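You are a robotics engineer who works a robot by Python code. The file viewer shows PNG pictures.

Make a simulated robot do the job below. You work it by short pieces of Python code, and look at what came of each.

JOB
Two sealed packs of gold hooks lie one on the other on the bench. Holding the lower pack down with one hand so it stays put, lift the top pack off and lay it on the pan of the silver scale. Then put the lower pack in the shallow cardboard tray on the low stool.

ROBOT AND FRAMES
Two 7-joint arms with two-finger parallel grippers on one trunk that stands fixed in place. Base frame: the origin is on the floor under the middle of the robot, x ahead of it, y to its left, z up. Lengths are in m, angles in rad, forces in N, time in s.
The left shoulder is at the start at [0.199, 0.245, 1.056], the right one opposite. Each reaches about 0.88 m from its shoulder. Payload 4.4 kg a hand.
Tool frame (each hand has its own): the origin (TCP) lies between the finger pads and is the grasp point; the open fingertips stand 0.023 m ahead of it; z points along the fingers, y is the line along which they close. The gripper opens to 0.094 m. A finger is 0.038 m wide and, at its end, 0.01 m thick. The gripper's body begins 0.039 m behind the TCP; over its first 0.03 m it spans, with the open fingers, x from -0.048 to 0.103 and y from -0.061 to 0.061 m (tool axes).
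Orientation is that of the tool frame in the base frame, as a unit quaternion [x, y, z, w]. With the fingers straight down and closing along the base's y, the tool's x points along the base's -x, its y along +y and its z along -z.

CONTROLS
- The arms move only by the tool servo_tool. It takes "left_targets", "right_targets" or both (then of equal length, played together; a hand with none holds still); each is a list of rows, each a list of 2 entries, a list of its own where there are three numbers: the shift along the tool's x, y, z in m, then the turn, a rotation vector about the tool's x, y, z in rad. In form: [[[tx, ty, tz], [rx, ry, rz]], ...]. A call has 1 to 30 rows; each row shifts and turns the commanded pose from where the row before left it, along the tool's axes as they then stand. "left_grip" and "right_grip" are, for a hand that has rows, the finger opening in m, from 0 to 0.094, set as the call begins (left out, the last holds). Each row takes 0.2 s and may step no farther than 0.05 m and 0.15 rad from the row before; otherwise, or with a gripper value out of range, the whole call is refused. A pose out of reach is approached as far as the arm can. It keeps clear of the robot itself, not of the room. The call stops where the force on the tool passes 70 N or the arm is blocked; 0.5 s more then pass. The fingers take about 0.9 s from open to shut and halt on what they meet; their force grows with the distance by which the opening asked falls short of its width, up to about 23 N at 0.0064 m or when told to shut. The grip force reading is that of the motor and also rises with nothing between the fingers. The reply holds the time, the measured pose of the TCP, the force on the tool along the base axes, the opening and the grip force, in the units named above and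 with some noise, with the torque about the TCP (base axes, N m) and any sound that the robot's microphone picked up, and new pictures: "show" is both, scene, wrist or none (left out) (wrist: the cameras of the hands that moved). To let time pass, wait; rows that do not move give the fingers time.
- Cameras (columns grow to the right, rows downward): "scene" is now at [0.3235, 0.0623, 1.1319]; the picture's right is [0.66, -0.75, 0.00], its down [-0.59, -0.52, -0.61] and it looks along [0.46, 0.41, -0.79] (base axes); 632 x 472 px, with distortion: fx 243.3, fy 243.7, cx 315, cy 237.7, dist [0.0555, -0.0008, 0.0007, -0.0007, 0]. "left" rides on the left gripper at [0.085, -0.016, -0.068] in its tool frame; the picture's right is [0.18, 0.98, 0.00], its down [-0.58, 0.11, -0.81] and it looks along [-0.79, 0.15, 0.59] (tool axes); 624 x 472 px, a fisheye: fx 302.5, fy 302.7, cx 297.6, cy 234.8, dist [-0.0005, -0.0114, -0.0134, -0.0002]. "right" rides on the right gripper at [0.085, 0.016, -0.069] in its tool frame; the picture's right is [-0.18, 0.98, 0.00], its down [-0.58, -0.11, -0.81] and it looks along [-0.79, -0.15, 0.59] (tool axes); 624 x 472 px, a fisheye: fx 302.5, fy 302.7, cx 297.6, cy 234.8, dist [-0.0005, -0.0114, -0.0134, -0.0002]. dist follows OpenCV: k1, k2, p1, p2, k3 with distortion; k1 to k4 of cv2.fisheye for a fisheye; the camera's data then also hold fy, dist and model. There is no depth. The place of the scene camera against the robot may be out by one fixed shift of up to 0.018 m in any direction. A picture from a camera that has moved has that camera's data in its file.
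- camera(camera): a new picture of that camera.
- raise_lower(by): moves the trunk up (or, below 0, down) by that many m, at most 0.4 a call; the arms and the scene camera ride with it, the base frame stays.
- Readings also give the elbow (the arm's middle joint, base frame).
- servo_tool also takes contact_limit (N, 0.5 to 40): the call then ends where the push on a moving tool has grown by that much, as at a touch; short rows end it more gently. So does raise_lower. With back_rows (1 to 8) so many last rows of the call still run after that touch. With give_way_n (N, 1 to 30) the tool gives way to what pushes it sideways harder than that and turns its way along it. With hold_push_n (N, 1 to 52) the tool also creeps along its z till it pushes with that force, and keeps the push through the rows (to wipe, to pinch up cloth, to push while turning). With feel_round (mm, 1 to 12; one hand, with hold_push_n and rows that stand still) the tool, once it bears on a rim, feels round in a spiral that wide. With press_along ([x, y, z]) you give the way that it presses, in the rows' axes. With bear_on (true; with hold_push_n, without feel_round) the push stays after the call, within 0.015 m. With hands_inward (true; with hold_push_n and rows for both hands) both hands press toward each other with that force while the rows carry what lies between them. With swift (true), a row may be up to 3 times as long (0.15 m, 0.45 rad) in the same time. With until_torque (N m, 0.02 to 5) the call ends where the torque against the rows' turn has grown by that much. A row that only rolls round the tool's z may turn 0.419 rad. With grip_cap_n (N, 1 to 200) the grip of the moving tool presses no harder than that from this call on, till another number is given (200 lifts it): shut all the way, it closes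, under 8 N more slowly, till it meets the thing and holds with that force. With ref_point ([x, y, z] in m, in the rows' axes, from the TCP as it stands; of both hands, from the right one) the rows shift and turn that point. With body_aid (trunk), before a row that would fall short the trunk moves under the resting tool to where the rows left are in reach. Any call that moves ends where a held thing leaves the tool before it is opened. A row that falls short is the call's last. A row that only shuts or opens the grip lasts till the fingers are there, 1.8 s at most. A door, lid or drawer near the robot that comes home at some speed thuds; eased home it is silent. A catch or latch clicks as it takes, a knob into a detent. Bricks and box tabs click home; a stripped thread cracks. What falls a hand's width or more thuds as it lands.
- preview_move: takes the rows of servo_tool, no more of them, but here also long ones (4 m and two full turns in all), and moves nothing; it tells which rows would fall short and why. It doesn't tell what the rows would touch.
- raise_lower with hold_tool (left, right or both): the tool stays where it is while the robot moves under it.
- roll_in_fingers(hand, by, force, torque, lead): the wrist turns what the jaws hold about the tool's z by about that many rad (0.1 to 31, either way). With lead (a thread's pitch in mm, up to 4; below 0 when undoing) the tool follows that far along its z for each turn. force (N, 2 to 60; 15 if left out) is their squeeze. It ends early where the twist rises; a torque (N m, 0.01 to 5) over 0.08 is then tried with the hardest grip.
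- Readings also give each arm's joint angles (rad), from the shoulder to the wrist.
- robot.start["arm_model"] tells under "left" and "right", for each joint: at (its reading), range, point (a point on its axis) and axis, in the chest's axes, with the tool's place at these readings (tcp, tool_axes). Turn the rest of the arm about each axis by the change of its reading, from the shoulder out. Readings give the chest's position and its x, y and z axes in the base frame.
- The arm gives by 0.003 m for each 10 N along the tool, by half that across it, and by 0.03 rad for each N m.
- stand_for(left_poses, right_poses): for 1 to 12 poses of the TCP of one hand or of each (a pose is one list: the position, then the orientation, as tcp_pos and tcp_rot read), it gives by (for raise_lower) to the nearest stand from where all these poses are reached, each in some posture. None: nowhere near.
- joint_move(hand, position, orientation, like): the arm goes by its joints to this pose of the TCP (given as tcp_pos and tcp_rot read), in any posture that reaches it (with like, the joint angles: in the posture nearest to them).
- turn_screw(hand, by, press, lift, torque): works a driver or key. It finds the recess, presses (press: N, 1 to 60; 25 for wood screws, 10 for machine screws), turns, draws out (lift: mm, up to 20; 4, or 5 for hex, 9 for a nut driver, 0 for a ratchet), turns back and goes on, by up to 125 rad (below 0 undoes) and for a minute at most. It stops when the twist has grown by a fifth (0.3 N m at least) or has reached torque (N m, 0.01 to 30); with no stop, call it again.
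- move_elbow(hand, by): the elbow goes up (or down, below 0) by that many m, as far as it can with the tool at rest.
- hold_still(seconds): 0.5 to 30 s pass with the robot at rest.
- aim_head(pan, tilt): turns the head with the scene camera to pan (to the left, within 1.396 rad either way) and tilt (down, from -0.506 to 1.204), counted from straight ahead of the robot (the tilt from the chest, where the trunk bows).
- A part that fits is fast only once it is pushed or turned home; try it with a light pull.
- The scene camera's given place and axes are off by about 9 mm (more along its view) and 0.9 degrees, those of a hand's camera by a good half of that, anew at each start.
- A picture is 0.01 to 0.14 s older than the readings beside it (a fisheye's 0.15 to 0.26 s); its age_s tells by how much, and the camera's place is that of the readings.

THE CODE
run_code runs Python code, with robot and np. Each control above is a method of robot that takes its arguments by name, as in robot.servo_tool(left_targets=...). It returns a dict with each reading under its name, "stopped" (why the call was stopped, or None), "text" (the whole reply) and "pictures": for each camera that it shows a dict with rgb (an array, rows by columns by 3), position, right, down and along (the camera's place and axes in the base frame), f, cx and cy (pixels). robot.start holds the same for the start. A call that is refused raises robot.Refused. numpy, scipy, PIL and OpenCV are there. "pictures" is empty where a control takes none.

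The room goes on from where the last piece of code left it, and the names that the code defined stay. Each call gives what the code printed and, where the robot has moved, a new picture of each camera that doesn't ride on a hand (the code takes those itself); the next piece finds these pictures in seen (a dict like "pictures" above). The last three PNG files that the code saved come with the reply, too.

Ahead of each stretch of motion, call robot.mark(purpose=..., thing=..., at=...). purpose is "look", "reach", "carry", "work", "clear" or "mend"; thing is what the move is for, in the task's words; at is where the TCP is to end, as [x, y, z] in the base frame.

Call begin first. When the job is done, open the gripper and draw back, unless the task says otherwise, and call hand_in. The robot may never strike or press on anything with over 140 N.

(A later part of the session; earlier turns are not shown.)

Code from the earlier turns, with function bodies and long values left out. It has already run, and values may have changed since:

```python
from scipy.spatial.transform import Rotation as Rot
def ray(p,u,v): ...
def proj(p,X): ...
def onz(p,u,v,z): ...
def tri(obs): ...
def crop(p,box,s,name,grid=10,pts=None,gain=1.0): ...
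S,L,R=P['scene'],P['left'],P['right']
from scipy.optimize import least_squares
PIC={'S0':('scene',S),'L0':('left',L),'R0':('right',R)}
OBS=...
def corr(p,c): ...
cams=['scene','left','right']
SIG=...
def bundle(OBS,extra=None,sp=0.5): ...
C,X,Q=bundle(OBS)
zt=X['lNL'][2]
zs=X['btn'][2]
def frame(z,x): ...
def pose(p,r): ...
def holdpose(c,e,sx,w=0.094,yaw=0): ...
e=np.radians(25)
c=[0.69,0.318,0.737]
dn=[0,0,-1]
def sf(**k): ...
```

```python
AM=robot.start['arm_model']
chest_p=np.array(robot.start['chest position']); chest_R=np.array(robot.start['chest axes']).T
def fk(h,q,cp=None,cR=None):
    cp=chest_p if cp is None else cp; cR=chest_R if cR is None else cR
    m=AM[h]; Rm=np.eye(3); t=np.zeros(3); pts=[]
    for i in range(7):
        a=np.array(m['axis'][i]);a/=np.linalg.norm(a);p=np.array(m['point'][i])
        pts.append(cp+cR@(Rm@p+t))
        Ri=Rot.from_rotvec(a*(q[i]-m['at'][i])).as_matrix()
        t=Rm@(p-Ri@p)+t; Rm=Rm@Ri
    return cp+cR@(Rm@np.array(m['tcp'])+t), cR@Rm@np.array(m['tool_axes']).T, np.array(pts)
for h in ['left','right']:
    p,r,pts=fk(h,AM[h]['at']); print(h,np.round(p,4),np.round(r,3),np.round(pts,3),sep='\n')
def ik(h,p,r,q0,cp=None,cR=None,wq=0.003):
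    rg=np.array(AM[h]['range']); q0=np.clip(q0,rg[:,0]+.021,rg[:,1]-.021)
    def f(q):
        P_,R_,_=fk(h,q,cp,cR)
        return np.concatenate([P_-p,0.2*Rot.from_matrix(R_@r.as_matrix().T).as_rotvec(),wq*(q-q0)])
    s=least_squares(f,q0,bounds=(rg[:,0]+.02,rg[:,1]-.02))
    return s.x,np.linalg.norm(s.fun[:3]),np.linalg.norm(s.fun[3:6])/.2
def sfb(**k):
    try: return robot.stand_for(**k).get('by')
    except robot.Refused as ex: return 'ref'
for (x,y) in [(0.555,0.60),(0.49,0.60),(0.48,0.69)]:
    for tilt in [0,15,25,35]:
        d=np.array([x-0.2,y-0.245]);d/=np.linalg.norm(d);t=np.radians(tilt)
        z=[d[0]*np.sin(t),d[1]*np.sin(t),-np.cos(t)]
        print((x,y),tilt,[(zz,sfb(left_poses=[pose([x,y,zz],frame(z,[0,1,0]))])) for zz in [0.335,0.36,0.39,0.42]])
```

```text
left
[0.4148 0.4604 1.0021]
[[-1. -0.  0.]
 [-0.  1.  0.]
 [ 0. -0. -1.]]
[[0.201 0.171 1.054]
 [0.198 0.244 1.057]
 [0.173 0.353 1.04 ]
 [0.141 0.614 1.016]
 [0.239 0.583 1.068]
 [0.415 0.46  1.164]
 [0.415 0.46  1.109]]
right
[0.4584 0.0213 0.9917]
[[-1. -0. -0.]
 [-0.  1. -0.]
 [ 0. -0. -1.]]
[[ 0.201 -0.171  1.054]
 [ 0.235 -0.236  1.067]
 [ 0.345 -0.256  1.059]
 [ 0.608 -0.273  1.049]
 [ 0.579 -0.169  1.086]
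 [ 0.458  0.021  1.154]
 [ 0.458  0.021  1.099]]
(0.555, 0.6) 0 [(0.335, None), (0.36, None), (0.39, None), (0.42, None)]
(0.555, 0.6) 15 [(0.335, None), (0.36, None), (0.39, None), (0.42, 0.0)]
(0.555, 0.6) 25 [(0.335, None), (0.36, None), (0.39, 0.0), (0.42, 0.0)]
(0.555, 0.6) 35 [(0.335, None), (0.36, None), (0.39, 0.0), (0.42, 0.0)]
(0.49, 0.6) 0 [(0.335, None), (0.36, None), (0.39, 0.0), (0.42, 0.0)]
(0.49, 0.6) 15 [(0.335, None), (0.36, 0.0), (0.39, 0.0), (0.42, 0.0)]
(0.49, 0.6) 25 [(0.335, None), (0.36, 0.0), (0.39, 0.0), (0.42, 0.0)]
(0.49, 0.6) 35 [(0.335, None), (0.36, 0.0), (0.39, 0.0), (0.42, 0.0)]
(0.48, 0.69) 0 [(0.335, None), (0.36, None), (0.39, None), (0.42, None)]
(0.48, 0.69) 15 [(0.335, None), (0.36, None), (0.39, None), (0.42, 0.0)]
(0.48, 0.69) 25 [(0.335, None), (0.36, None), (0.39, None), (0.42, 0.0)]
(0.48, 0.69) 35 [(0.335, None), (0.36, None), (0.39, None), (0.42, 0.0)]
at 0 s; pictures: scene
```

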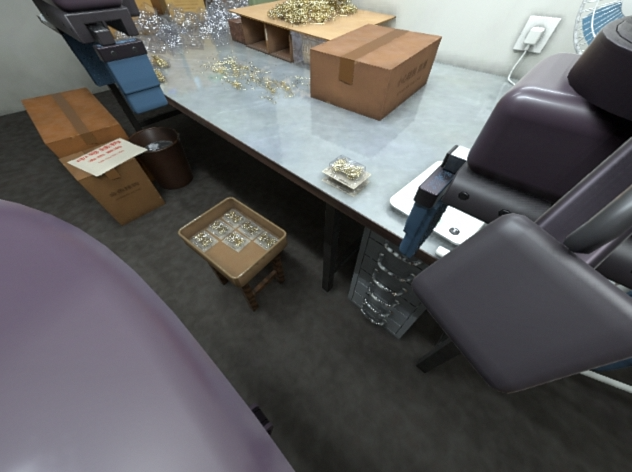

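```python
ST=dict(robot.start)
def cur(h,st=None):
    st=ST if st is None else st
    return np.array(st[h+'_tcp_pos']),Rot.from_quat(st[h+'_tcp_rot'])
def rel(p0,r0,p1,r1):
    return [r0.inv().apply(np.array(p1)-p0).tolist(),(r0.inv()*r1).as_rotvec().tolist()]
def prev(h,wps):
    p,r=cur(h);rows=[]
    for p1,r1 in wps:
        rows.append(rel(p,r,p1,r1));p,r=np.array(p1),r1
    try: o=robot.preview_move(**{h+'_targets':rows}); print(o['text'])
    except robot.Refused as ex: print('ref',ex)
prev('left',[([0.5,0.6,0.6],frame(dn,[0,1,0])),([0.5,0.6,0.335],frame(dn,[0,1,0]))])
prev('left',[([0.5,0.6,0.6],frame(dn,[0,1,0])),([0.555,0.6,0.335],frame(dn,[0,1,0]))])
prev('right',[([0.72,0.318,0.785],frame(dn,[0,-1,0]))])
prev('right',[holdpose(c,e,1)])
prev('left',[holdpose(c,e,1)])
for yaw in [15,30,45]:
  for sx in [1,-1]:
    print(yaw,sx,sfb(right_poses=[pose(*holdpose(c,e,sx,yaw=np.radians(yaw)))]))
for tilt in [15,25,35,45]:
    t=np.radians(tilt)
    print('R top tilt y',tilt,sfb(right_poses=[pose([0.72,0.318,0.785],frame([0,np.sin(t),-np.cos(t)],[0,1,0]))]),
      'tilt x',sfb(right_poses=[pose([0.72,0.318,0.785],frame([np.sin(t),0,-np.cos(t)],[-1,0,0]))]),
      'tilt diag',sfb(right_poses=[pose([0.72,0.318,0.785],frame([np.sin(t)*.68,np.sin(t)*.73,-np.cos(t)],[0,1,0]))]))
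```

```text
every row is in reach
left hand would fall short: row 2 (row 2: the arm is stretched; short by 0.017 m and 0.0 rad; the last pose is in reach with the trunk moved by -0.05 m; with body_aid the robot looks for a place from which the rows are in reach)
right hand would fall short: row 1 (row 1: the arm would meet the robot's body; short by 0.107 m and 0.367 rad; no clear posture reaches the last pose from here; with body_aid the robot looks for a place from which the rows are in reach)
right hand would fall short: row 1 (row 1: the arm would meet the robot's body; short by 0.037 m and 0.157 rad; no clear posture reaches the last pose from here; it does with the tool turned by [0.157, 0.367, 0.332] rad about the base axes; with body_aid the robot looks for a place from which the rows are in reach)
every row is in reach
15 1 None
15 -1 None
30 1 0.0
30 -1 0.0
45 1 0.0
45 -1 0.0
R top tilt y 15 None tilt x None tilt diag None
R top tilt y 25 None tilt x None tilt diag None
R top tilt y 35 0.0 tilt x None tilt diag 0.0
R top tilt y 45 0.0 tilt x None tilt diag 0.0
at 0 s; pictures: scene
```

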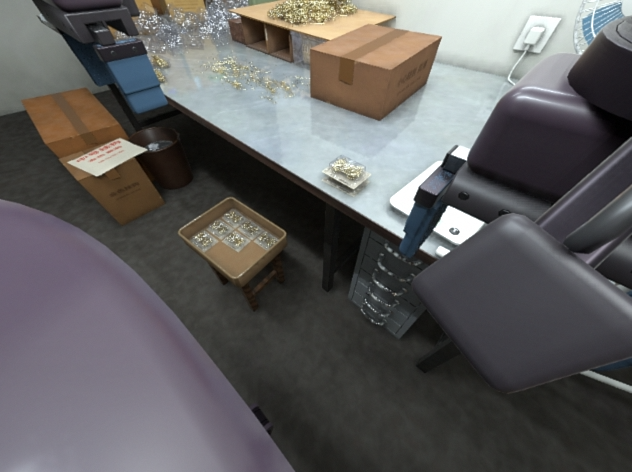

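```python
def rtop(t,sx=1): t=np.radians(t); return frame([0,np.sin(t),-np.cos(t)],[0,sx,0])
def follow(h,wps,q0=None,n=12,show=True):
    q=np.array(ST[h+'_joint angles']) if q0 is None else q0
    p,r,_=fk(h,q); r=Rot.from_matrix(r)
    for p1,r1 in wps:
        rv=(r.inv()*r1).as_rotvec()
        for s in np.linspace(0,1,n+1)[1:]:
            q,ep,er=ik(h,p+(np.array(p1)-p)*s,r*Rot.from_rotvec(rv*s),q)
        p,r=np.array(p1),r1
        if show: print(np.round(q,2),round(ep,4),round(er,3),'elbow',np.round(fk(h,q)[2][3],3))
    return q
for t in [25,30,35,40]:
    print('tilt',t)
    w=[([0.72,0.318-0.1*np.sin(np.radians(t)),0.785+0.1*np.cos(np.radians(t))],rtop(t)),([0.72,0.318,0.785],rtop(t)),([0.72,0.30,0.85],rtop(t)),([0.82,0.105,0.785],rtop(t))]
    follow('right',w); prev('right',w)
print('left hold'); follow('left',[holdpose(c,e,1),([0.72,0.318,0.76],frame(dn,[0,1,0]))])
print('right hold yaw30'); follow('right',[holdpose(c,e,1,yaw=0.52)]); follow('right',[holdpose(c,e,-1,yaw=0.52)])
```

```text
tilt 25
[ 2.    0.15 -1.01  1.03  1.31 -1.31  2.79] 0.0 0.0 elbow [ 0.577 -0.106  0.982]
[ 1.97 -0.05 -1.05  0.69  1.29 -1.16  2.63] 0.0 0.0 elbow [ 0.54  -0.046  0.956]
[ 2.01  0.06 -1.02  0.89  1.3  -1.26  2.74] 0.0 0.0 elbow [ 0.564 -0.078  0.977]
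[ 1.82  0.41 -0.98  1.02  1.38 -1.26  2.45] 0.0 0.0 elbow [ 0.586 -0.22   0.934]
right hand would fall short: row 2 (row 2: the arm would meet the robot's body; short by 0.04 m and 0.0 rad; another posture of the arm reaches the last pose; with body_aid the robot looks for a place from which the rows are in reach)
tilt 30
[ 1.95  0.19 -0.98  1.11  1.3  -1.26  2.79] 0.0 0.0 elbow [ 0.579 -0.127  0.964]
[ 1.92 -0.01 -1.02  0.76  1.28 -1.1   2.63] 0.0 0.0 elbow [ 0.544 -0.062  0.942]
[ 1.96  0.09 -0.99  0.95  1.29 -1.21  2.74] 0.0 0.0 elbow [ 0.566 -0.091  0.963]
[ 1.78  0.42 -0.93  1.04  1.4  -1.22  2.42] 0.0 0.0 elbow [ 0.582 -0.229  0.922]
every row is in reach
tilt 35
[ 1.89  0.22 -0.95  1.17  1.29 -1.2   2.78] 0.0 0.0 elbow [ 0.579 -0.145  0.945]
[ 1.88  0.01 -0.99  0.82  1.27 -1.05  2.61] 0.0 0.0 elbow [ 0.545 -0.075  0.929]
[ 1.92  0.11 -0.96  1.    1.28 -1.15  2.72] 0.0 0.0 elbow [ 0.566 -0.102  0.949]
[ 1.74  0.43 -0.88  1.06  1.42 -1.18  2.38] 0.0 0.0 elbow [ 0.577 -0.236  0.91 ]
every row is in reach
tilt 40
[ 1.83  0.25 -0.91  1.22  1.28 -1.14  2.76] 0.0 0.0 elbow [ 0.576 -0.16   0.926]
[ 1.83  0.03 -0.95  0.86  1.28 -0.99  2.59] 0.0 0.0 elbow [ 0.544 -0.086  0.915]
[ 1.88  0.12 -0.93  1.04  1.28 -1.09  2.7 ] 0.0 0.0 elbow [ 0.565 -0.112  0.935]
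[ 1.7   0.43 -0.83  1.07  1.45 -1.14  2.33] 0.0 0.0 elbow [ 0.572 -0.242  0.898]
every row is in reach
left hold
[-1.13  2.5   0.79  2.01 -0.39 -1.19  0.94] 0.0 0.0 elbow [0.472 0.493 1.071]
[-0.8   2.55  0.9   1.58  1.9  -0.85 -0.91] 0.0 0.0 elbow [0.491 0.459 1.141]
right hold yaw30
[ 1.57  0.04 -1.32  1.26 -0.25 -1.05  2.98] 0.0 0.0 elbow [ 0.498 -0.117  0.822]
[ 2.21 -0.06 -2.13  1.25  0.28 -1.04  0.66] 0.0 0.0 elbow [ 0.544 -0.03   1.008]
at 0 s; pictures: scene
```

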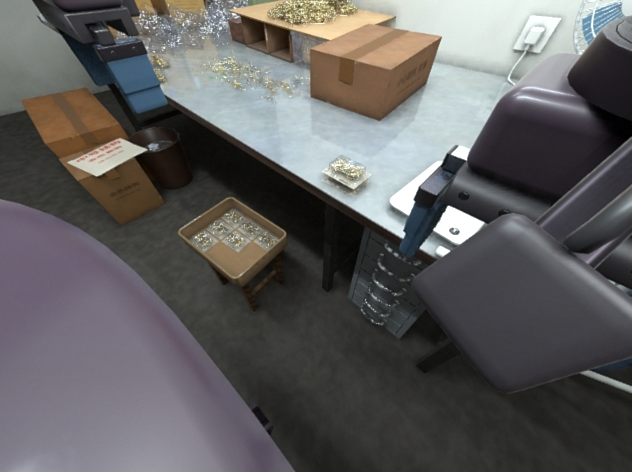

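```python
def boxpts(xs,ys,zs): return [[x,y,z] for x in xs for y in ys for z in zs]
crop(Q['S0'],(300,170,450,350),5,'a.png',gain=2.0,pts=boxpts([0.655],[0.2,0.3,0.34,0.4],[0.736,0.706,0.65]))
crop(Q['L0'],(80,40,290,200),5,'b.png',gain=2.5,pts=boxpts([0.655],[0.2,0.3,0.34,0.4],[0.736,0.706,0.65]))
crop(Q['R0'],(290,30,540,180),4,'c.png',gain=2.5,pts=boxpts([0.655],[0.2,0.3,0.34,0.4],[0.736,0.706,0.65]))
hp,hr=holdpose(c,e,1)
V=frame(dn,[0,1,0])
wl=[(hp+[-0.065,0,0.06],hr),(hp,hr),(hp+[-0.03,0,0.04],hr),([0.70,0.318,0.82],V),([0.72,0.318,0.762],V),([0.70,0.33,0.82],V),([0.54,0.5,0.80],V),([0.51,0.6,0.5],V),([0.51,0.6,0.335],V)]
follow('left',wl);prev('left',wl)
```

```text
[-1.13  2.29  0.84  2.3  -0.43 -1.27  0.76] 0.0 0.0 elbow [0.416 0.542 1.097]
[-1.13  2.5   0.79  2.01 -0.39 -1.19  0.94] 0.0 0.0 elbow [0.472 0.492 1.071]
[-1.06  2.39  0.76  2.18 -0.39 -1.23  0.85] 0.0 0.0 elbow [0.447 0.517 1.096]
[-0.5   2.52  0.66  1.72  2.02 -0.85 -0.92] 0.0 0.0 elbow [0.47  0.458 1.201]
[-0.79  2.55  0.89  1.58  1.91 -0.86 -0.91] 0.0 0.0 elbow [0.491 0.459 1.143]
[-0.66  2.42  0.89  1.71  1.88 -0.96 -0.89] 0.0 0.0 elbow [0.457 0.489 1.172]
[-0.62  1.78  0.8   2.    1.58 -1.06 -1.1 ] 0.0 0.0 elbow [0.256 0.608 1.13 ]
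[-1.13  2.55  0.25  1.5   2.84 -0.06 -2.01] 0.0666 0.115 elbow [0.47  0.494 1.063]
[-1.13  2.55  0.24  1.56  1.8   0.04 -0.96] 0.2279 0.083 elbow [0.47  0.494 1.063]
left hand would fall short: row 1, 2, 3, 8, 9 (row 1: joint 4 at its end (1 is at the shoulder); short by 0.266 m and 1.518 rad; another posture of the arm reaches the last pose; with body_aid the robot looks for a place from which the rows are in reach)
at 0 s; pictures: scene, a.png, b.png, c.png
```

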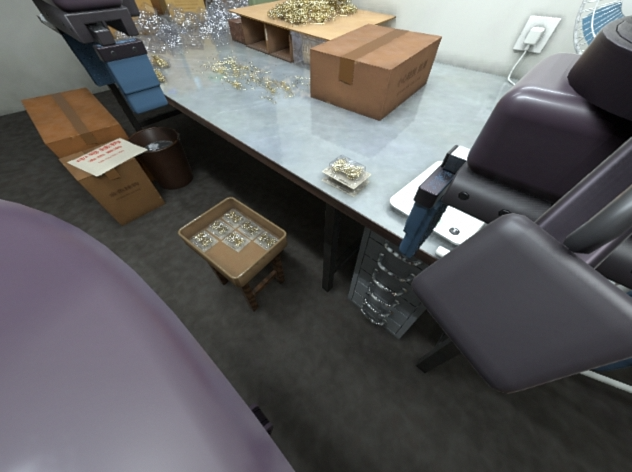

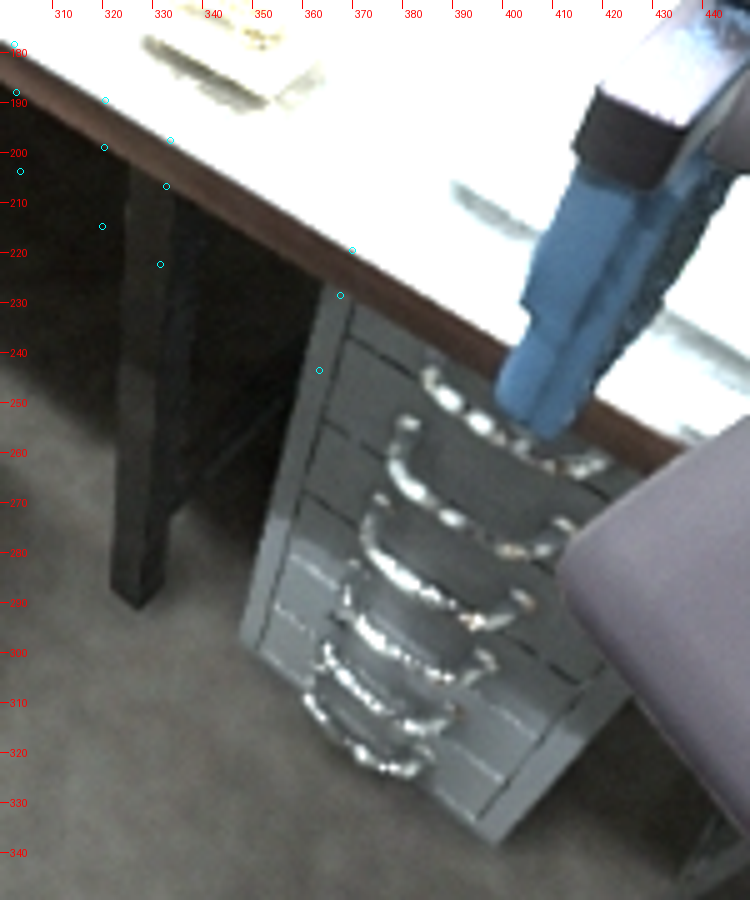

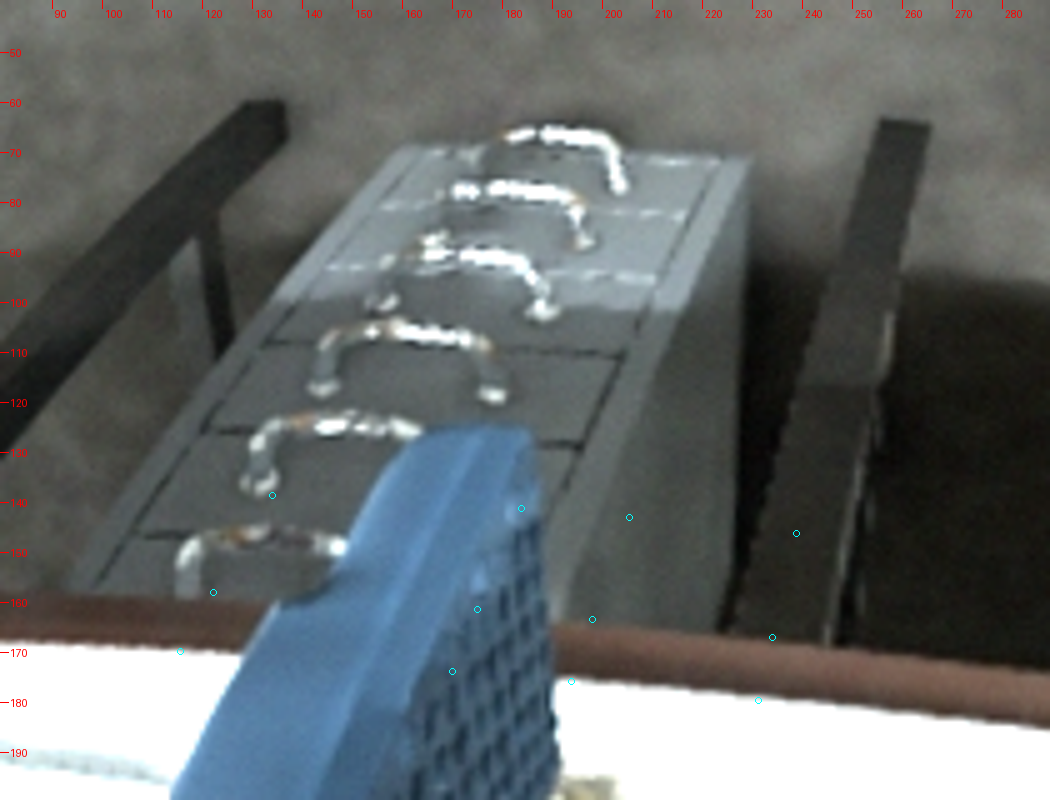

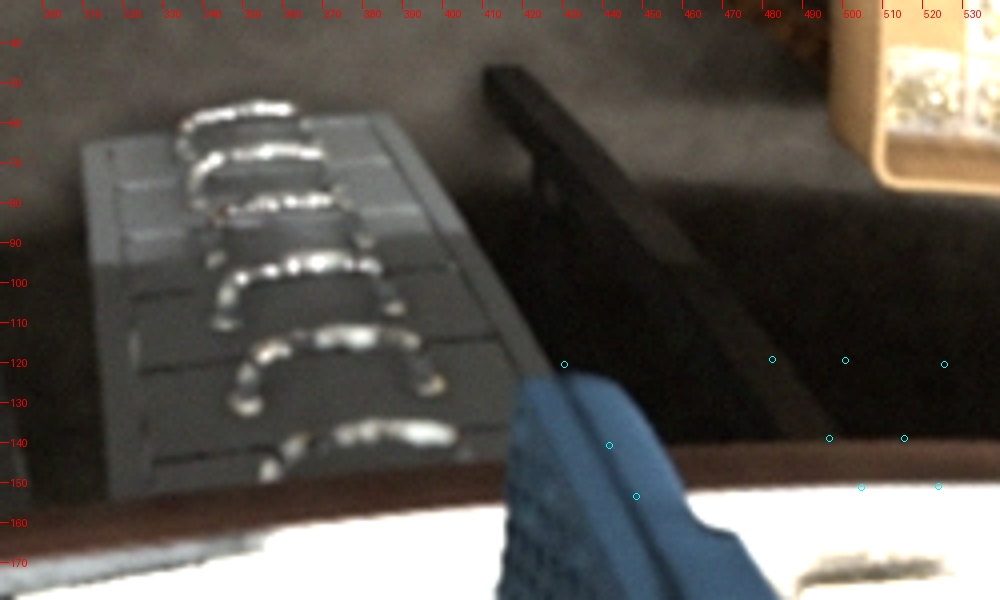

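```python
print('leg',tri([(Q['S0'],327.3,291),(Q['R0'],410.5,46.5),(Q['L0'],255.5,63.5)]))
rng=np.random.default_rng(0)
def sols(h,p,r,n=60):
    rg=np.array(AM[h]['range']);out=[]
    for _ in range(n):
        q0=rng.uniform(rg[:,0],rg[:,1])
        q,ep,er=ik(h,np.array(p),r,q0,wq=0.0005)
        if ep<0.002 and er<0.01: out.append(q)
    out.sort(key=lambda q:q[0])
    for q in out: print(np.round(q,2),'elbow',np.round(fk(h,q)[2][3],3))
    return out
print('hold');s1=sols('left',hp,hr,40)
print('grasp');s2=sols('left',[0.72,0.318,0.762],V,30)
print('tray');s3=sols('left',[0.50,0.6,0.42],V,20)
```

```text
leg (array([ 0.76161529,  0.36809111, -0.01137692]), [array([0.2, 0.3]), array([0.4, 0.1]), array([0.1, 0. ])])
hold
[-1.13  2.5   0.79  2.01 -0.39 -1.19  0.94] elbow [0.472 0.493 1.071]
[ 0.4   0.4   0.1   2.11  0.09 -0.75 -1.26] elbow [0.168 0.38  0.703]
[ 0.42  0.27  0.19  2.11  0.16 -0.77 -1.47] elbow [0.166 0.335 0.688]
[ 0.45  0.92 -0.26  2.11 -0.23 -0.8  -0.46] elbow [0.224 0.524 0.8  ]
[ 0.5   0.    0.38  2.12 -2.84  0.84  1.27] elbow [0.179 0.239 0.676]
[ 0.5   0.    0.38  2.12 -2.84  0.84  1.27] elbow [0.179 0.239 0.676]
[ 0.5   0.    0.38  2.12 -2.84  0.84  1.27] elbow [0.179 0.239 0.676]
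[ 0.51  1.07 -0.41  2.12  2.84  0.84  2.91] elbow [0.255 0.552 0.839]
[ 0.51  1.07 -0.41  2.12  2.84  0.84  2.91] elbow [0.255 0.552 0.839]
[ 0.54  1.12 -0.46  2.12  2.82  0.86  2.98] elbow [0.265 0.559 0.852]
[ 0.73 -0.34  0.76  2.13  0.41 -1.   -2.39] elbow [0.235 0.109 0.699]
[ 0.75 -0.37  0.79  2.13 -2.73  1.01  0.72] elbow [0.241 0.1   0.703]
[ 0.77 -0.38  0.82  2.13 -2.72  1.02  0.7 ] elbow [0.245 0.095 0.705]
[ 0.77 -0.38  0.82  2.13 -2.72  1.02  0.7 ] elbow [0.245 0.095 0.705]
[ 0.77 -0.38  0.82  2.13 -2.72  1.02  0.7 ] elbow [0.245 0.095 0.705]
[ 0.77 -0.38  0.82  2.13  0.42 -1.02 -2.45] elbow [0.245 0.095 0.705]
[ 0.92  1.39 -1.01  2.14 -0.42 -1.    0.29] elbow [0.349 0.578 0.943]
[ 1.15  1.44 -1.31  2.14 -0.44 -1.06  0.43] elbow [0.381 0.573 0.974]
[ 1.31  1.45 -1.5   2.14 -0.45 -1.09  0.51] elbow [0.401 0.567 0.992]
[ 1.39  1.45 -1.6   2.14 -0.46 -1.11  0.55] elbow [0.41  0.564 1.   ]
[ 1.42  1.45 -1.64  2.14 -0.46 -1.12  0.57] elbow [0.414 0.562 1.003]
[ 1.79  1.39 -2.11  2.14 -0.46 -1.21  0.76] elbow [0.463 0.534 1.041]
[ 1.95 -0.38  2.32  2.13  0.33 -1.44  2.82] elbow [0.483 0.    0.91 ]
[ 2.02 -0.32  2.42  2.13 -2.84  1.46 -0.41] elbow [0.503 0.009 0.931]
[ 2.1  -0.22  2.55  2.12  0.25 -1.5   2.61] elbow [0.529 0.027 0.96 ]
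[ 2.1  -0.22  2.55  2.12  0.25 -1.5   2.61] elbow [0.529 0.027 0.96 ]
[ 2.1   1.21 -2.55  2.12 -0.43 -1.32  1.02] elbow [0.522 0.478 1.08 ]
grasp
[-0.8   2.54  0.9   1.58  1.9  -0.86 -0.91] elbow [0.49  0.459 1.142]
[-0.79  2.55  0.89  1.58 -1.23  0.85  2.23] elbow [0.491 0.459 1.143]
[-0.79  2.55  0.89  1.58 -1.24  0.85  2.23] elbow [0.491 0.459 1.143]
[ 1.06  0.78 -0.1   1.72 -2.34  1.99  2.04] elbow [0.42  0.445 0.804]
[ 1.06  0.78 -0.1   1.72  0.81 -1.99 -1.1 ] elbow [0.42  0.445 0.804]
[ 1.07  0.87 -0.19  1.72  0.9  -1.92 -1.04] elbow [0.422 0.466 0.825]
[ 1.1   0.98 -0.31  1.72  1.02 -1.82 -0.96] elbow [0.426 0.49  0.856]
[ 1.13  1.04 -0.4   1.72 -2.05  1.75  2.22] elbow [0.43  0.502 0.877]
[ 1.33  1.26 -0.79  1.73 -1.84  1.5   2.32] elbow [0.447 0.529 0.958]
[ 1.48 -0.17  1.03  1.74  2.34  1.99  0.78] elbow [0.474 0.104 0.805]
[ 1.48 -0.17  1.03  1.74  2.34  1.99  0.78] elbow [0.474 0.104 0.805]
[ 1.48 -0.17  1.03  1.74  2.34  1.99  0.78] elbow [0.474 0.104 0.805]
[ 1.53 -0.19  1.09  1.74  2.29  1.95  0.75] elbow [0.479 0.092 0.816]
[ 1.62  1.36 -1.23  1.74 -1.69  1.28  2.36] elbow [0.465 0.531 1.026]
[ 1.75 -0.26  1.4   1.74  2.08  1.76  0.61] elbow [0.502 0.053 0.874]
[ 1.78  1.38 -1.45  1.74 -1.63  1.19  2.37] elbow [0.474 0.525 1.054]
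[ 2.02 -0.26  1.77  1.74  1.89  1.52  0.5 ] elbow [0.528 0.03  0.95 ]
[ 2.06  1.37 -1.83  1.74 -1.52  1.03  2.37] elbow [0.49  0.509 1.1  ]
[ 2.35  1.29 -2.25  1.73  1.78 -0.84 -0.8 ] elbow [0.51  0.477 1.15 ]
[ 2.38 -0.09  2.29  1.73  1.61  1.12  0.43] elbow [0.562 0.048 1.075]
[2.52 0.08 2.55 1.73 1.41 0.88 0.45] elbow [0.575 0.088 1.139]
[ 2.52  1.17 -2.55  1.73 -1.17  0.67  2.26] elbow [0.529 0.437 1.188]
[ 2.52  1.17 -2.55  1.73 -1.17  0.67  2.26] elbow [0.529 0.437 1.188]
tray
[ 0.48  0.78  0.05  1.05  0.86 -1.06 -1.86] elbow [0.228 0.493 0.769]
[ 0.48  0.87 -0.11  1.05  0.98 -0.98 -1.8 ] elbow [0.235 0.512 0.788]
[ 0.49  0.92 -0.2   1.05  1.05 -0.94 -1.76] elbow [0.241 0.522 0.799]
[ 0.52  0.6   0.37  1.05 -2.54  1.19  1.12] elbow [0.228 0.447 0.734]
[ 0.56  0.52  0.53  1.05  0.47 -1.24 -2.12] elbow [0.236 0.422 0.72 ]
[ 0.63  1.14 -0.75  1.06 -1.74  0.69  1.5 ] elbow [0.287 0.555 0.852]
[ 0.73  1.2  -0.98  1.06 -1.6   0.59  1.52] elbow [0.31  0.559 0.87 ]
[0.98 0.24 1.48 1.07 2.84 1.29 0.44] elbow [0.355 0.31  0.706]
[ 1.02  1.26 -1.56  1.07 -1.21  0.38  1.45] elbow [0.366 0.554 0.899]
[ 1.02  1.26 -1.57  1.07  1.94 -0.38 -1.7 ] elbow [0.367 0.553 0.899]
[ 1.1   1.25 -1.71  1.07 -1.06  0.33  1.38] elbow [0.38  0.549 0.904]
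[ 1.1   1.25 -1.71  1.07 -1.06  0.33  1.38] elbow [0.38  0.549 0.904]
[ 1.42  1.13 -2.41  1.06 -2.84 -0.22 -2.72] elbow [0.449 0.508 0.913]
[ 1.42  1.13 -2.41  1.06 -2.84 -0.22 -2.72] elbow [0.449 0.508 0.913]
[ 1.45  0.46  2.48  1.06  2.09  0.92 -0.07] elbow [0.492 0.334 0.805]
[ 1.47  1.09 -2.55  1.05 -2.52 -0.24 -2.96] elbow [0.462 0.496 0.911]
[ 1.47  1.09 -2.55  1.05 -2.52 -0.24 -2.96] elbow [0.462 0.496 0.911]
at 0 s; pictures: none, as the robot has not moved
```

```python
pre_p=hp+np.array([-0.065,0,0.06])
qs=np.array(ST['left_joint angles'])
for seed in [[0.3,0.9,-0.2,2.3,-0.2,-0.8,-0.4],[0.5,1.2,-0.5,2.3,-0.3,-0.85,-0.1]]:
    qg,ep,er=ik('left',pre_p,hr,np.array(seed)); print(np.round(qg,2),ep,er)
    for s in np.linspace(0,1,9):
        p_,r_,pts=fk('left',qs+(qg-qs)*s); print('  ',np.round(p_,3),np.round(r_[:,2],2),'elbow',np.round(pts[3],3))
def slerp(r0,r1,s): return r0*Rot.from_rotvec((r0.inv()*r1).as_rotvec()*s)
p0,r0=cur('left')
for mid,sm in [([0.52,0.50,0.82],0.3),([0.50,0.52,0.78],0.3),([0.55,0.48,0.85],0.3),([0.50,0.55,0.78],0.5)]:
    w=[(mid,slerp(r0,hr,sm)),(pre_p,hr)]+wl[1:]
    print(mid,sm);follow('left',w[:3]);prev('left',w)
```

```text
[ 0.27  0.99 -0.15  2.38 -0.19 -0.92 -0.46] 6.383251279875348e-06 4.978594788711995e-05
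   [0.415 0.46  1.002] [ 0.  0. -1.] elbow [0.141 0.614 1.016]
   [0.449 0.471 0.96 ] [ 0.12  0.05 -0.99] elbow [0.142 0.61  0.993]
   [0.48  0.479 0.919] [ 0.24  0.11 -0.96] elbow [0.144 0.606 0.969]
   [0.509 0.48  0.88 ] [ 0.36  0.17 -0.92] elbow [0.147 0.6   0.946]
   [0.533 0.471 0.846] [ 0.48  0.21 -0.85] elbow [0.151 0.593 0.922]
   [0.555 0.452 0.817] [ 0.61  0.23 -0.76] elbow [0.157 0.584 0.899]
   [0.572 0.42  0.793] [ 0.72  0.2  -0.66] elbow [0.163 0.574 0.876]
   [0.583 0.375 0.776] [ 0.83  0.13 -0.55] elbow [0.171 0.563 0.855]
   [0.584 0.318 0.764] [ 0.91 -0.   -0.42] elbow [0.179 0.55  0.834]
[ 0.39  1.29 -0.39  2.39 -0.31 -1.   -0.07] 1.045196444410859e-05 2.048451826999635e-05
   [0.415 0.46  1.002] [ 0.  0. -1.] elbow [0.141 0.614 1.016]
   [0.455 0.467 0.959] [ 0.11  0.08 -0.99] elbow [0.153 0.613 1.   ]
   [0.492 0.47  0.919] [ 0.22  0.17 -0.96] elbow [0.166 0.612 0.985]
   [0.524 0.468 0.883] [ 0.34  0.25 -0.91] elbow [0.179 0.61  0.971]
   [0.551 0.457 0.851] [ 0.47  0.3  -0.83] elbow [0.192 0.608 0.957]
   [0.572 0.437 0.824] [ 0.6   0.31 -0.73] elbow [0.205 0.605 0.945]
   [0.587 0.407 0.801] [ 0.73  0.27 -0.63] elbow [0.218 0.601 0.933]
   [0.592 0.366 0.782] [ 0.84  0.16 -0.52] elbow [0.23  0.597 0.923]
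   [0.584 0.318 0.764] [ 0.91 -0.   -0.42] elbow [0.242 0.593 0.915]
[0.52, 0.5, 0.82] 0.3
[-0.14  1.33  0.59  2.27  1.   -1.35  0.15] 0.0 0.0 elbow [0.157 0.613 0.997]
[ 0.34  1.22 -0.32  2.39 -0.29 -0.98 -0.16] 0.0 0.0 elbow [0.226 0.586 0.895]
[ 0.52  1.09 -0.43  2.12 -0.31 -0.85 -0.19] 0.0 0.0 elbow [0.26  0.555 0.845]
every row is in reach
[0.5, 0.52, 0.78] 0.3
[-0.15  1.22  0.54  2.24  0.91 -1.3   0.06] 0.0 0.0 elbow [0.125 0.602 0.966]
[ 0.31  1.14 -0.25  2.39 -0.25 -0.95 -0.26] 0.0 0.0 elbow [0.208 0.575 0.872]
[ 0.49  1.03 -0.36  2.12 -0.28 -0.83 -0.29] 0.0 0.0 elbow [0.246 0.545 0.828]
every row is in reach
[0.55, 0.48, 0.85] 0.3
[-0.12  1.5   0.6   2.25  1.1  -1.34  0.25] 0.0 0.0 elbow [0.202 0.62  1.04 ]
[ 0.4   1.32 -0.42  2.39 -0.32 -1.01 -0.03] 0.0 0.0 elbow [0.248 0.595 0.922]
[ 0.58  1.17 -0.53  2.12 -0.34 -0.88 -0.08] 0.0 0.0 elbow [0.278 0.565 0.866]
every row is in reach
[0.5, 0.55, 0.78] 0.5
[-0.2   1.06  0.59  2.23  0.72 -1.09 -0.31] 0.0 0.0 elbow [0.076 0.58  0.939]
[ 0.26  0.93 -0.11  2.38 -0.15 -0.91 -0.55] 0.0 0.0 elbow [0.168 0.536 0.818]
[ 0.43  0.85 -0.21  2.11 -0.19 -0.78 -0.56] 0.0 0.0 elbow [0.213 0.509 0.784]
every row is in reach
at 0 s; pictures: scene
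```

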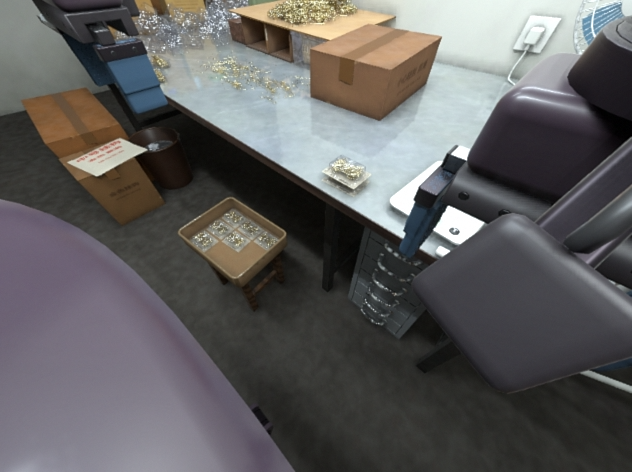

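```python
def ease(n,a=0.25):
    t=(np.arange(n)+.5)/n; v=np.minimum(1,np.minimum(t/a,(1-t)/a)); v=np.sin(v*np.pi/2)
    s=np.cumsum(v); return s/s[-1]
def torows(h,poses,start=None):
    p,r=CMD[h] if start is None else start; rows=[]
    for p1,r1 in poses:
        rows.append(rel(p,r,p1,r1));p,r=np.array(p1),r1
    return rows
def mx(rows): return round(max(np.linalg.norm(a) for a,b in rows),4),round(max(np.linalg.norm(b) for a,b in rows),3)
def line(h,p1,r1,n,start=None):
    p,r=CMD[h] if start is None else start
    return [(p+(np.array(p1)-p)*s,slerp(r,r1,s)) for s in ease(n)]
CMD={h:cur(h) for h in ['left','right']}
def show(o):
    global ST
    ST=dict(ST); ST.update({k:v for k,v in o.items() if k!='pictures'}); print(o['text'])
def go(left=None,right=None,**k):
    a={}
    if left: a['left_targets']=torows('left',left)
    if right: a['right_targets']=torows('right',right)
    o=robot.servo_tool(**a,**k); show(o)
    for h,ps in (('left',left),('right',right)):
        if ps:
            CMD[h]=(np.array(ps[-1][0]),ps[-1][1]) if not o['stopped'] else cur(h)
            pm,rm=cur(h); print(h,'off',np.round(pm-ps[-1][0],4),np.round((rm*ps[-1][1].inv()).as_rotvec(),3))
    return o
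qg,_,_=ik('left',pre_p,hr,np.array([0.3,1.05,-0.2,2.35,-0.2,-0.9,-0.35]))
n=19
lp=[]
for s in ease(n,0.2):
    p_,r_,_=fk('left',qs+(qg-qs)*s); lp.append((p_,Rot.from_matrix(r_)))
lp[-1]=(pre_p,hr)
RT=rtop(32); zr=RT.apply([0,0,1])
gR=np.array([0.722,0.317,0.792]); preR=gR-0.07*zr
p0r,r0r=CMD['right']
ctrl=np.array([0.66,0.19,0.95])
rp=[((1-s)**2*p0r+2*s*(1-s)*ctrl+s*s*preR,slerp(r0r,RT,s)) for s in ease(n,0.2)]
lr,rr=torows('left',lp),torows('right',rp)
print(mx(lr),mx(rr))
pv=robot.preview_move(left_targets=lr,right_targets=rr)['text'];print(pv)
if pv.startswith('every row'):
    robot.mark(purpose='reach',thing='lower pack (left hand) and top pack (right hand)',at=pre_p.tolist())
    o=go(lp,rp,left_grip=0.094,right_grip=0.08)
    robot.hold_still(seconds=0.5) if False else None
    for cam,nm in (('left','L1'),('right','R1')):
        PIC[nm]=(cam,robot.camera(camera=cam)['pictures'][cam]); crop(PIC[nm][1],(0,0,624,472),2,nm+'.png',grid=50)
```

```text
(np.float64(0.0266), np.float64(0.152)) (np.float64(0.0301), np.float64(0.101))
every row is in reach
Traceback (most recent call last):
  File "code13", line 44, in <module>
    o=go(lp,rp,left_grip=0.094,right_grip=0.08)
  File "code13", line 22, in go
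    o=robot.servo_tool(**a,**k); show(o)
Refused: row 16 steps farther than a row can; nothing moved
at 0 s; pictures: scene
```

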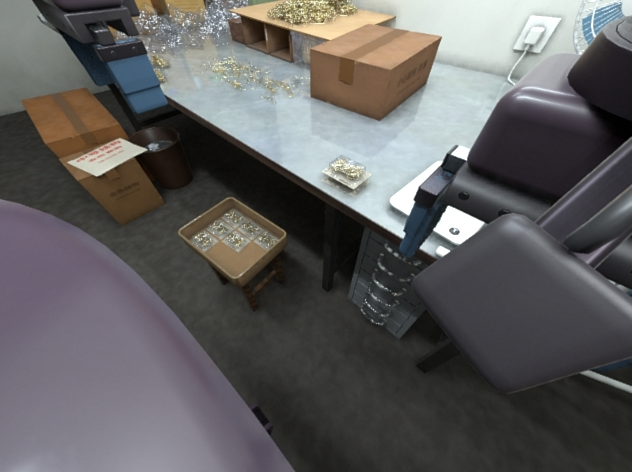

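```python
n=21
lp=[]
for s in ease(n,0.2):
    p_,r_,_=fk('left',qs+(qg-qs)*s); lp.append((p_,Rot.from_matrix(r_)))
lp[-1]=(pre_p,hr)
rp=[((1-s)**2*p0r+2*s*(1-s)*ctrl+s*s*preR,slerp(r0r,RT,s)) for s in ease(n,0.2)]
lr,rr=torows('left',lp),torows('right',rp)
print(mx(lr),mx(rr))
pv=robot.preview_move(left_targets=lr,right_targets=rr)['text'];print(pv)
def snap(cam,nm):
    PIC[nm]=(cam,robot.camera(camera=cam)['pictures'][cam]); crop(PIC[nm][1],(0,0,624,472),2,nm+'.png',grid=50); return PIC[nm][1]
if pv.startswith('every row'):
    robot.mark(purpose='reach',thing='lower pack (left hand) and top pack (right hand)',at=pre_p.tolist())
    o=go(lp,rp,left_grip=0.094,right_grip=0.08)
    snap('left','L1');snap('right','R1')
```

```text
(np.float64(0.0237), np.float64(0.137)) (np.float64(0.0269), np.float64(0.092))
every row is in reach
time: 4.8
left_tcp_pos: [0.5845, 0.3174, 0.7635]
left_tcp_rot: [0.595, 0.597, 0.38, 0.381]
left_wrist_force: [0.4, 0.2, -0.5]
left_wrist_torque: [-0.05, 0.05, 0.0]
left_grip_width: 0.094
left_finger_force: 0.1
left_joint angles: [0.443, 1.36, -0.483, 2.393, -0.337, -1.028, 0.026]
left_elbow: [0.26, 0.5979, 0.935]
right_tcp_pos: [0.7217, 0.2803, 0.8486]
right_tcp_rot: [0.682, 0.678, 0.192, -0.196]
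right_wrist_force: [0.3, -0.5, -0.5]
right_wrist_torque: [-0.01, -0.03, 0.0]
right_grip_width: 0.0799
right_finger_force: 0.1
right_joint angles: [1.962, 0.178, -1.07, 1.042, 1.382, -1.14, 2.763]
right_elbow: [0.5774, -0.1218, 0.9669]
left joints allow a turn about the tool's z of: [3.491, -3.84]
right joints allow a turn about the tool's z of: [0.175, -5.76]
trunk travel left (down, up): [-0.075, 0.313]
chest position: [0.1844, -0.0001, 1.066]
chest axes: [[0.8033, -0.0001, -0.5955], [0.0, 1.0, -0.0002], [0.5955, 0.0001, 0.8033]]
head pan, tilt: [0.726, 0.911]
left off [ 0.0002 -0.0006 -0.0006] [-0.003 -0.002  0.002]
right off [-0.0003  0.0004 -0.0028] [-0.003  0.007 -0.004]
at 5 s; pictures: scene, L1.png, R1.png
```

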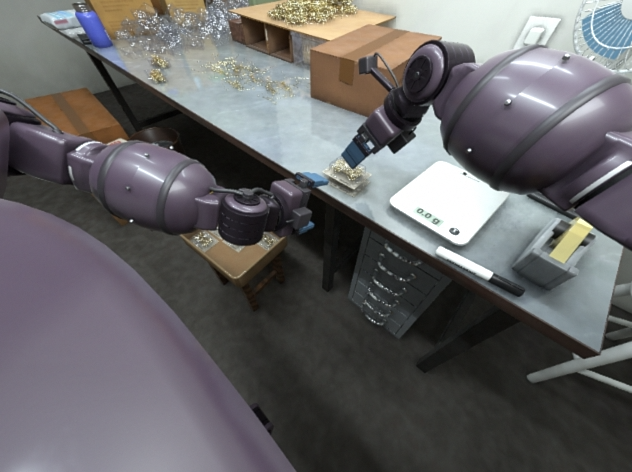

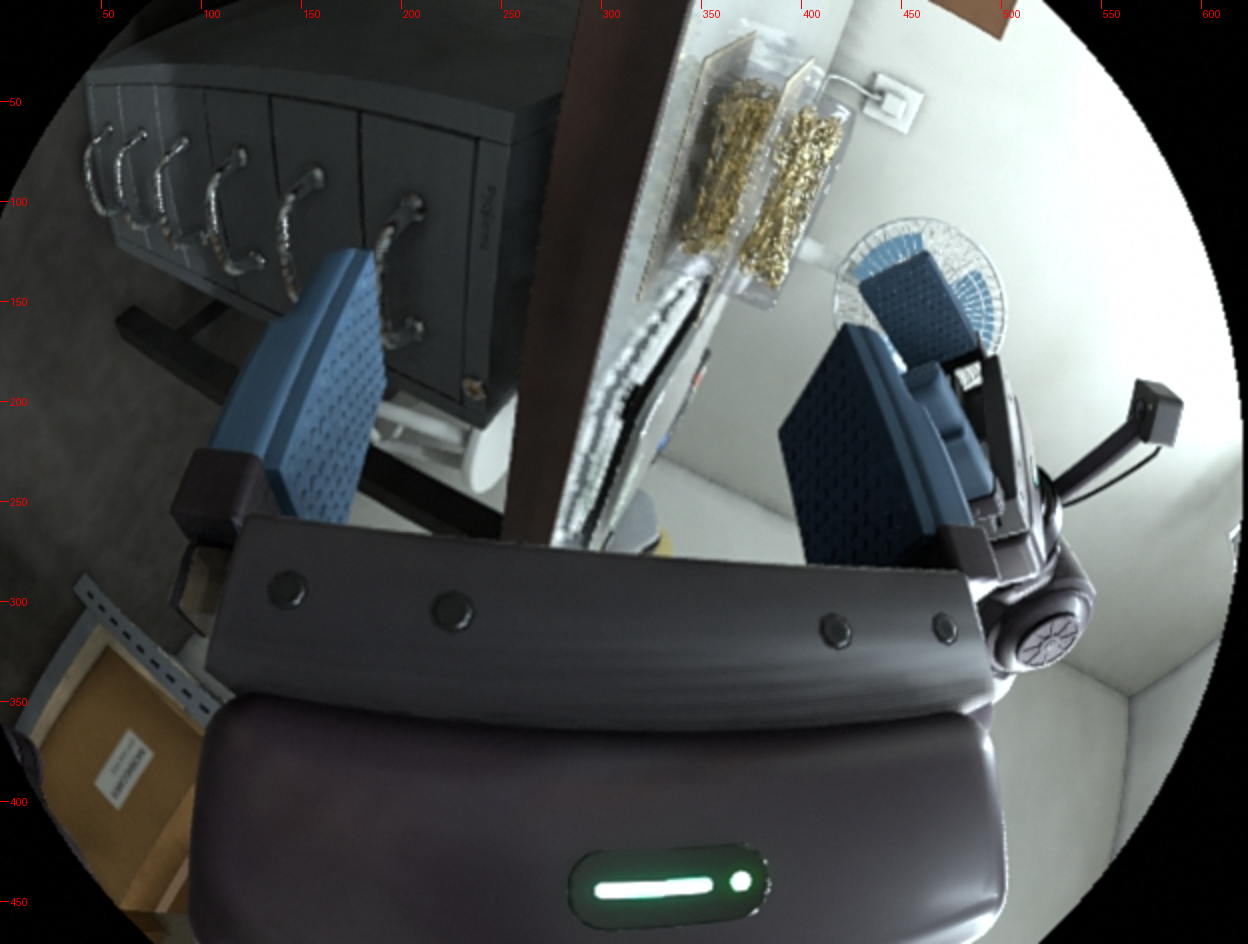

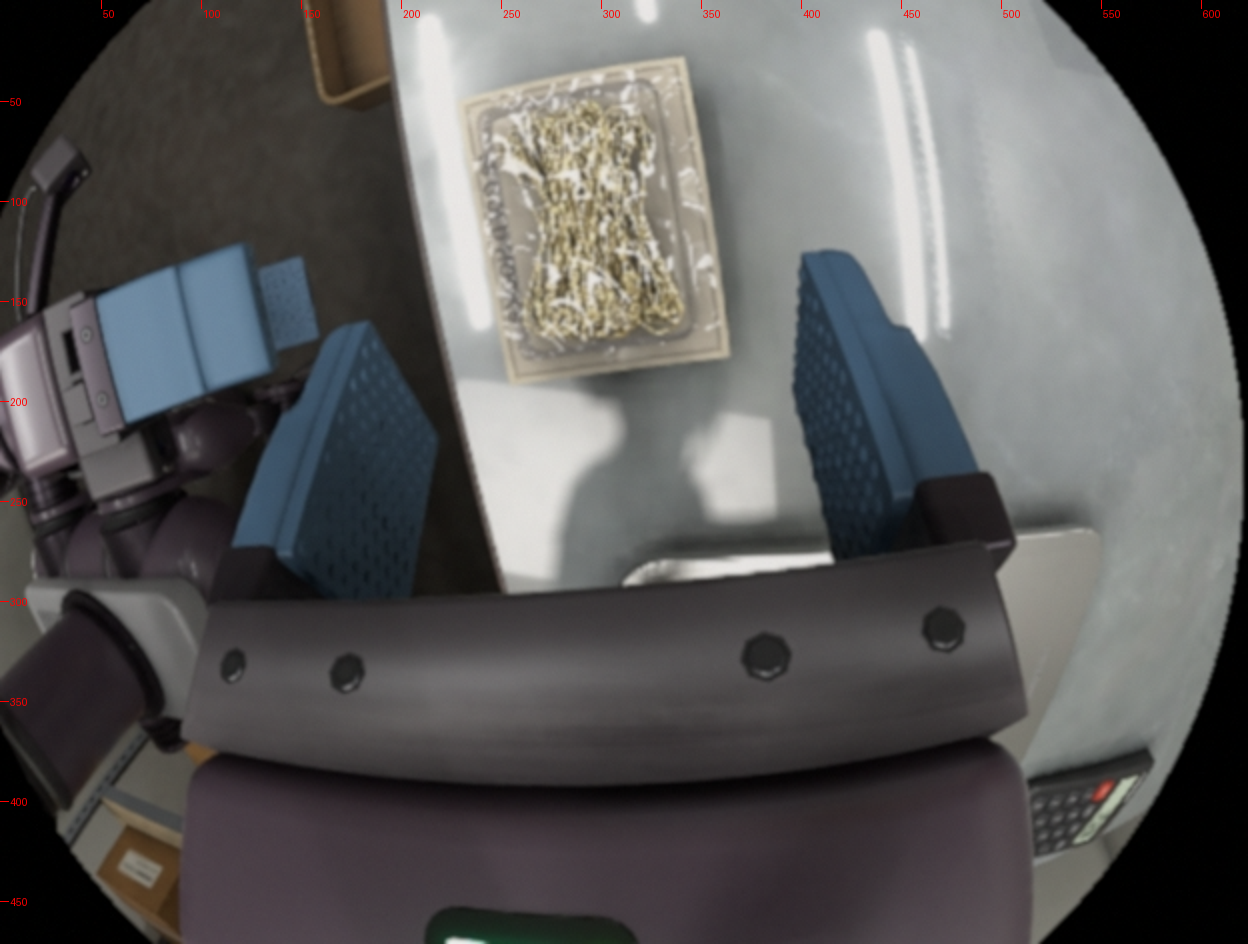

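```python
def avg(cam,nm,k=5):
    ps=[robot.camera(camera=cam)['pictures'][cam] for _ in range(k)]
    p=dict(ps[-1]); p['rgb']=np.mean([q['rgb'].astype(float) for q in ps],0).astype(np.uint8)
    for key in ['position','right','down','along']: p[key]=np.mean([q[key] for q in ps],0)
    PIC[nm]=(cam,p); return p
L1=avg('left','L1');R1=avg('right','R1');S1=avg('scene','S1')
crop(L1,(305,0,445,170),7,'a.png')
crop(R1,(215,15,380,205),6,'b.png')
crop(R1,(30,105,180,225),7,'c.png')
```

```text
at 5 s; pictures: a.png, b.png, c.png
```

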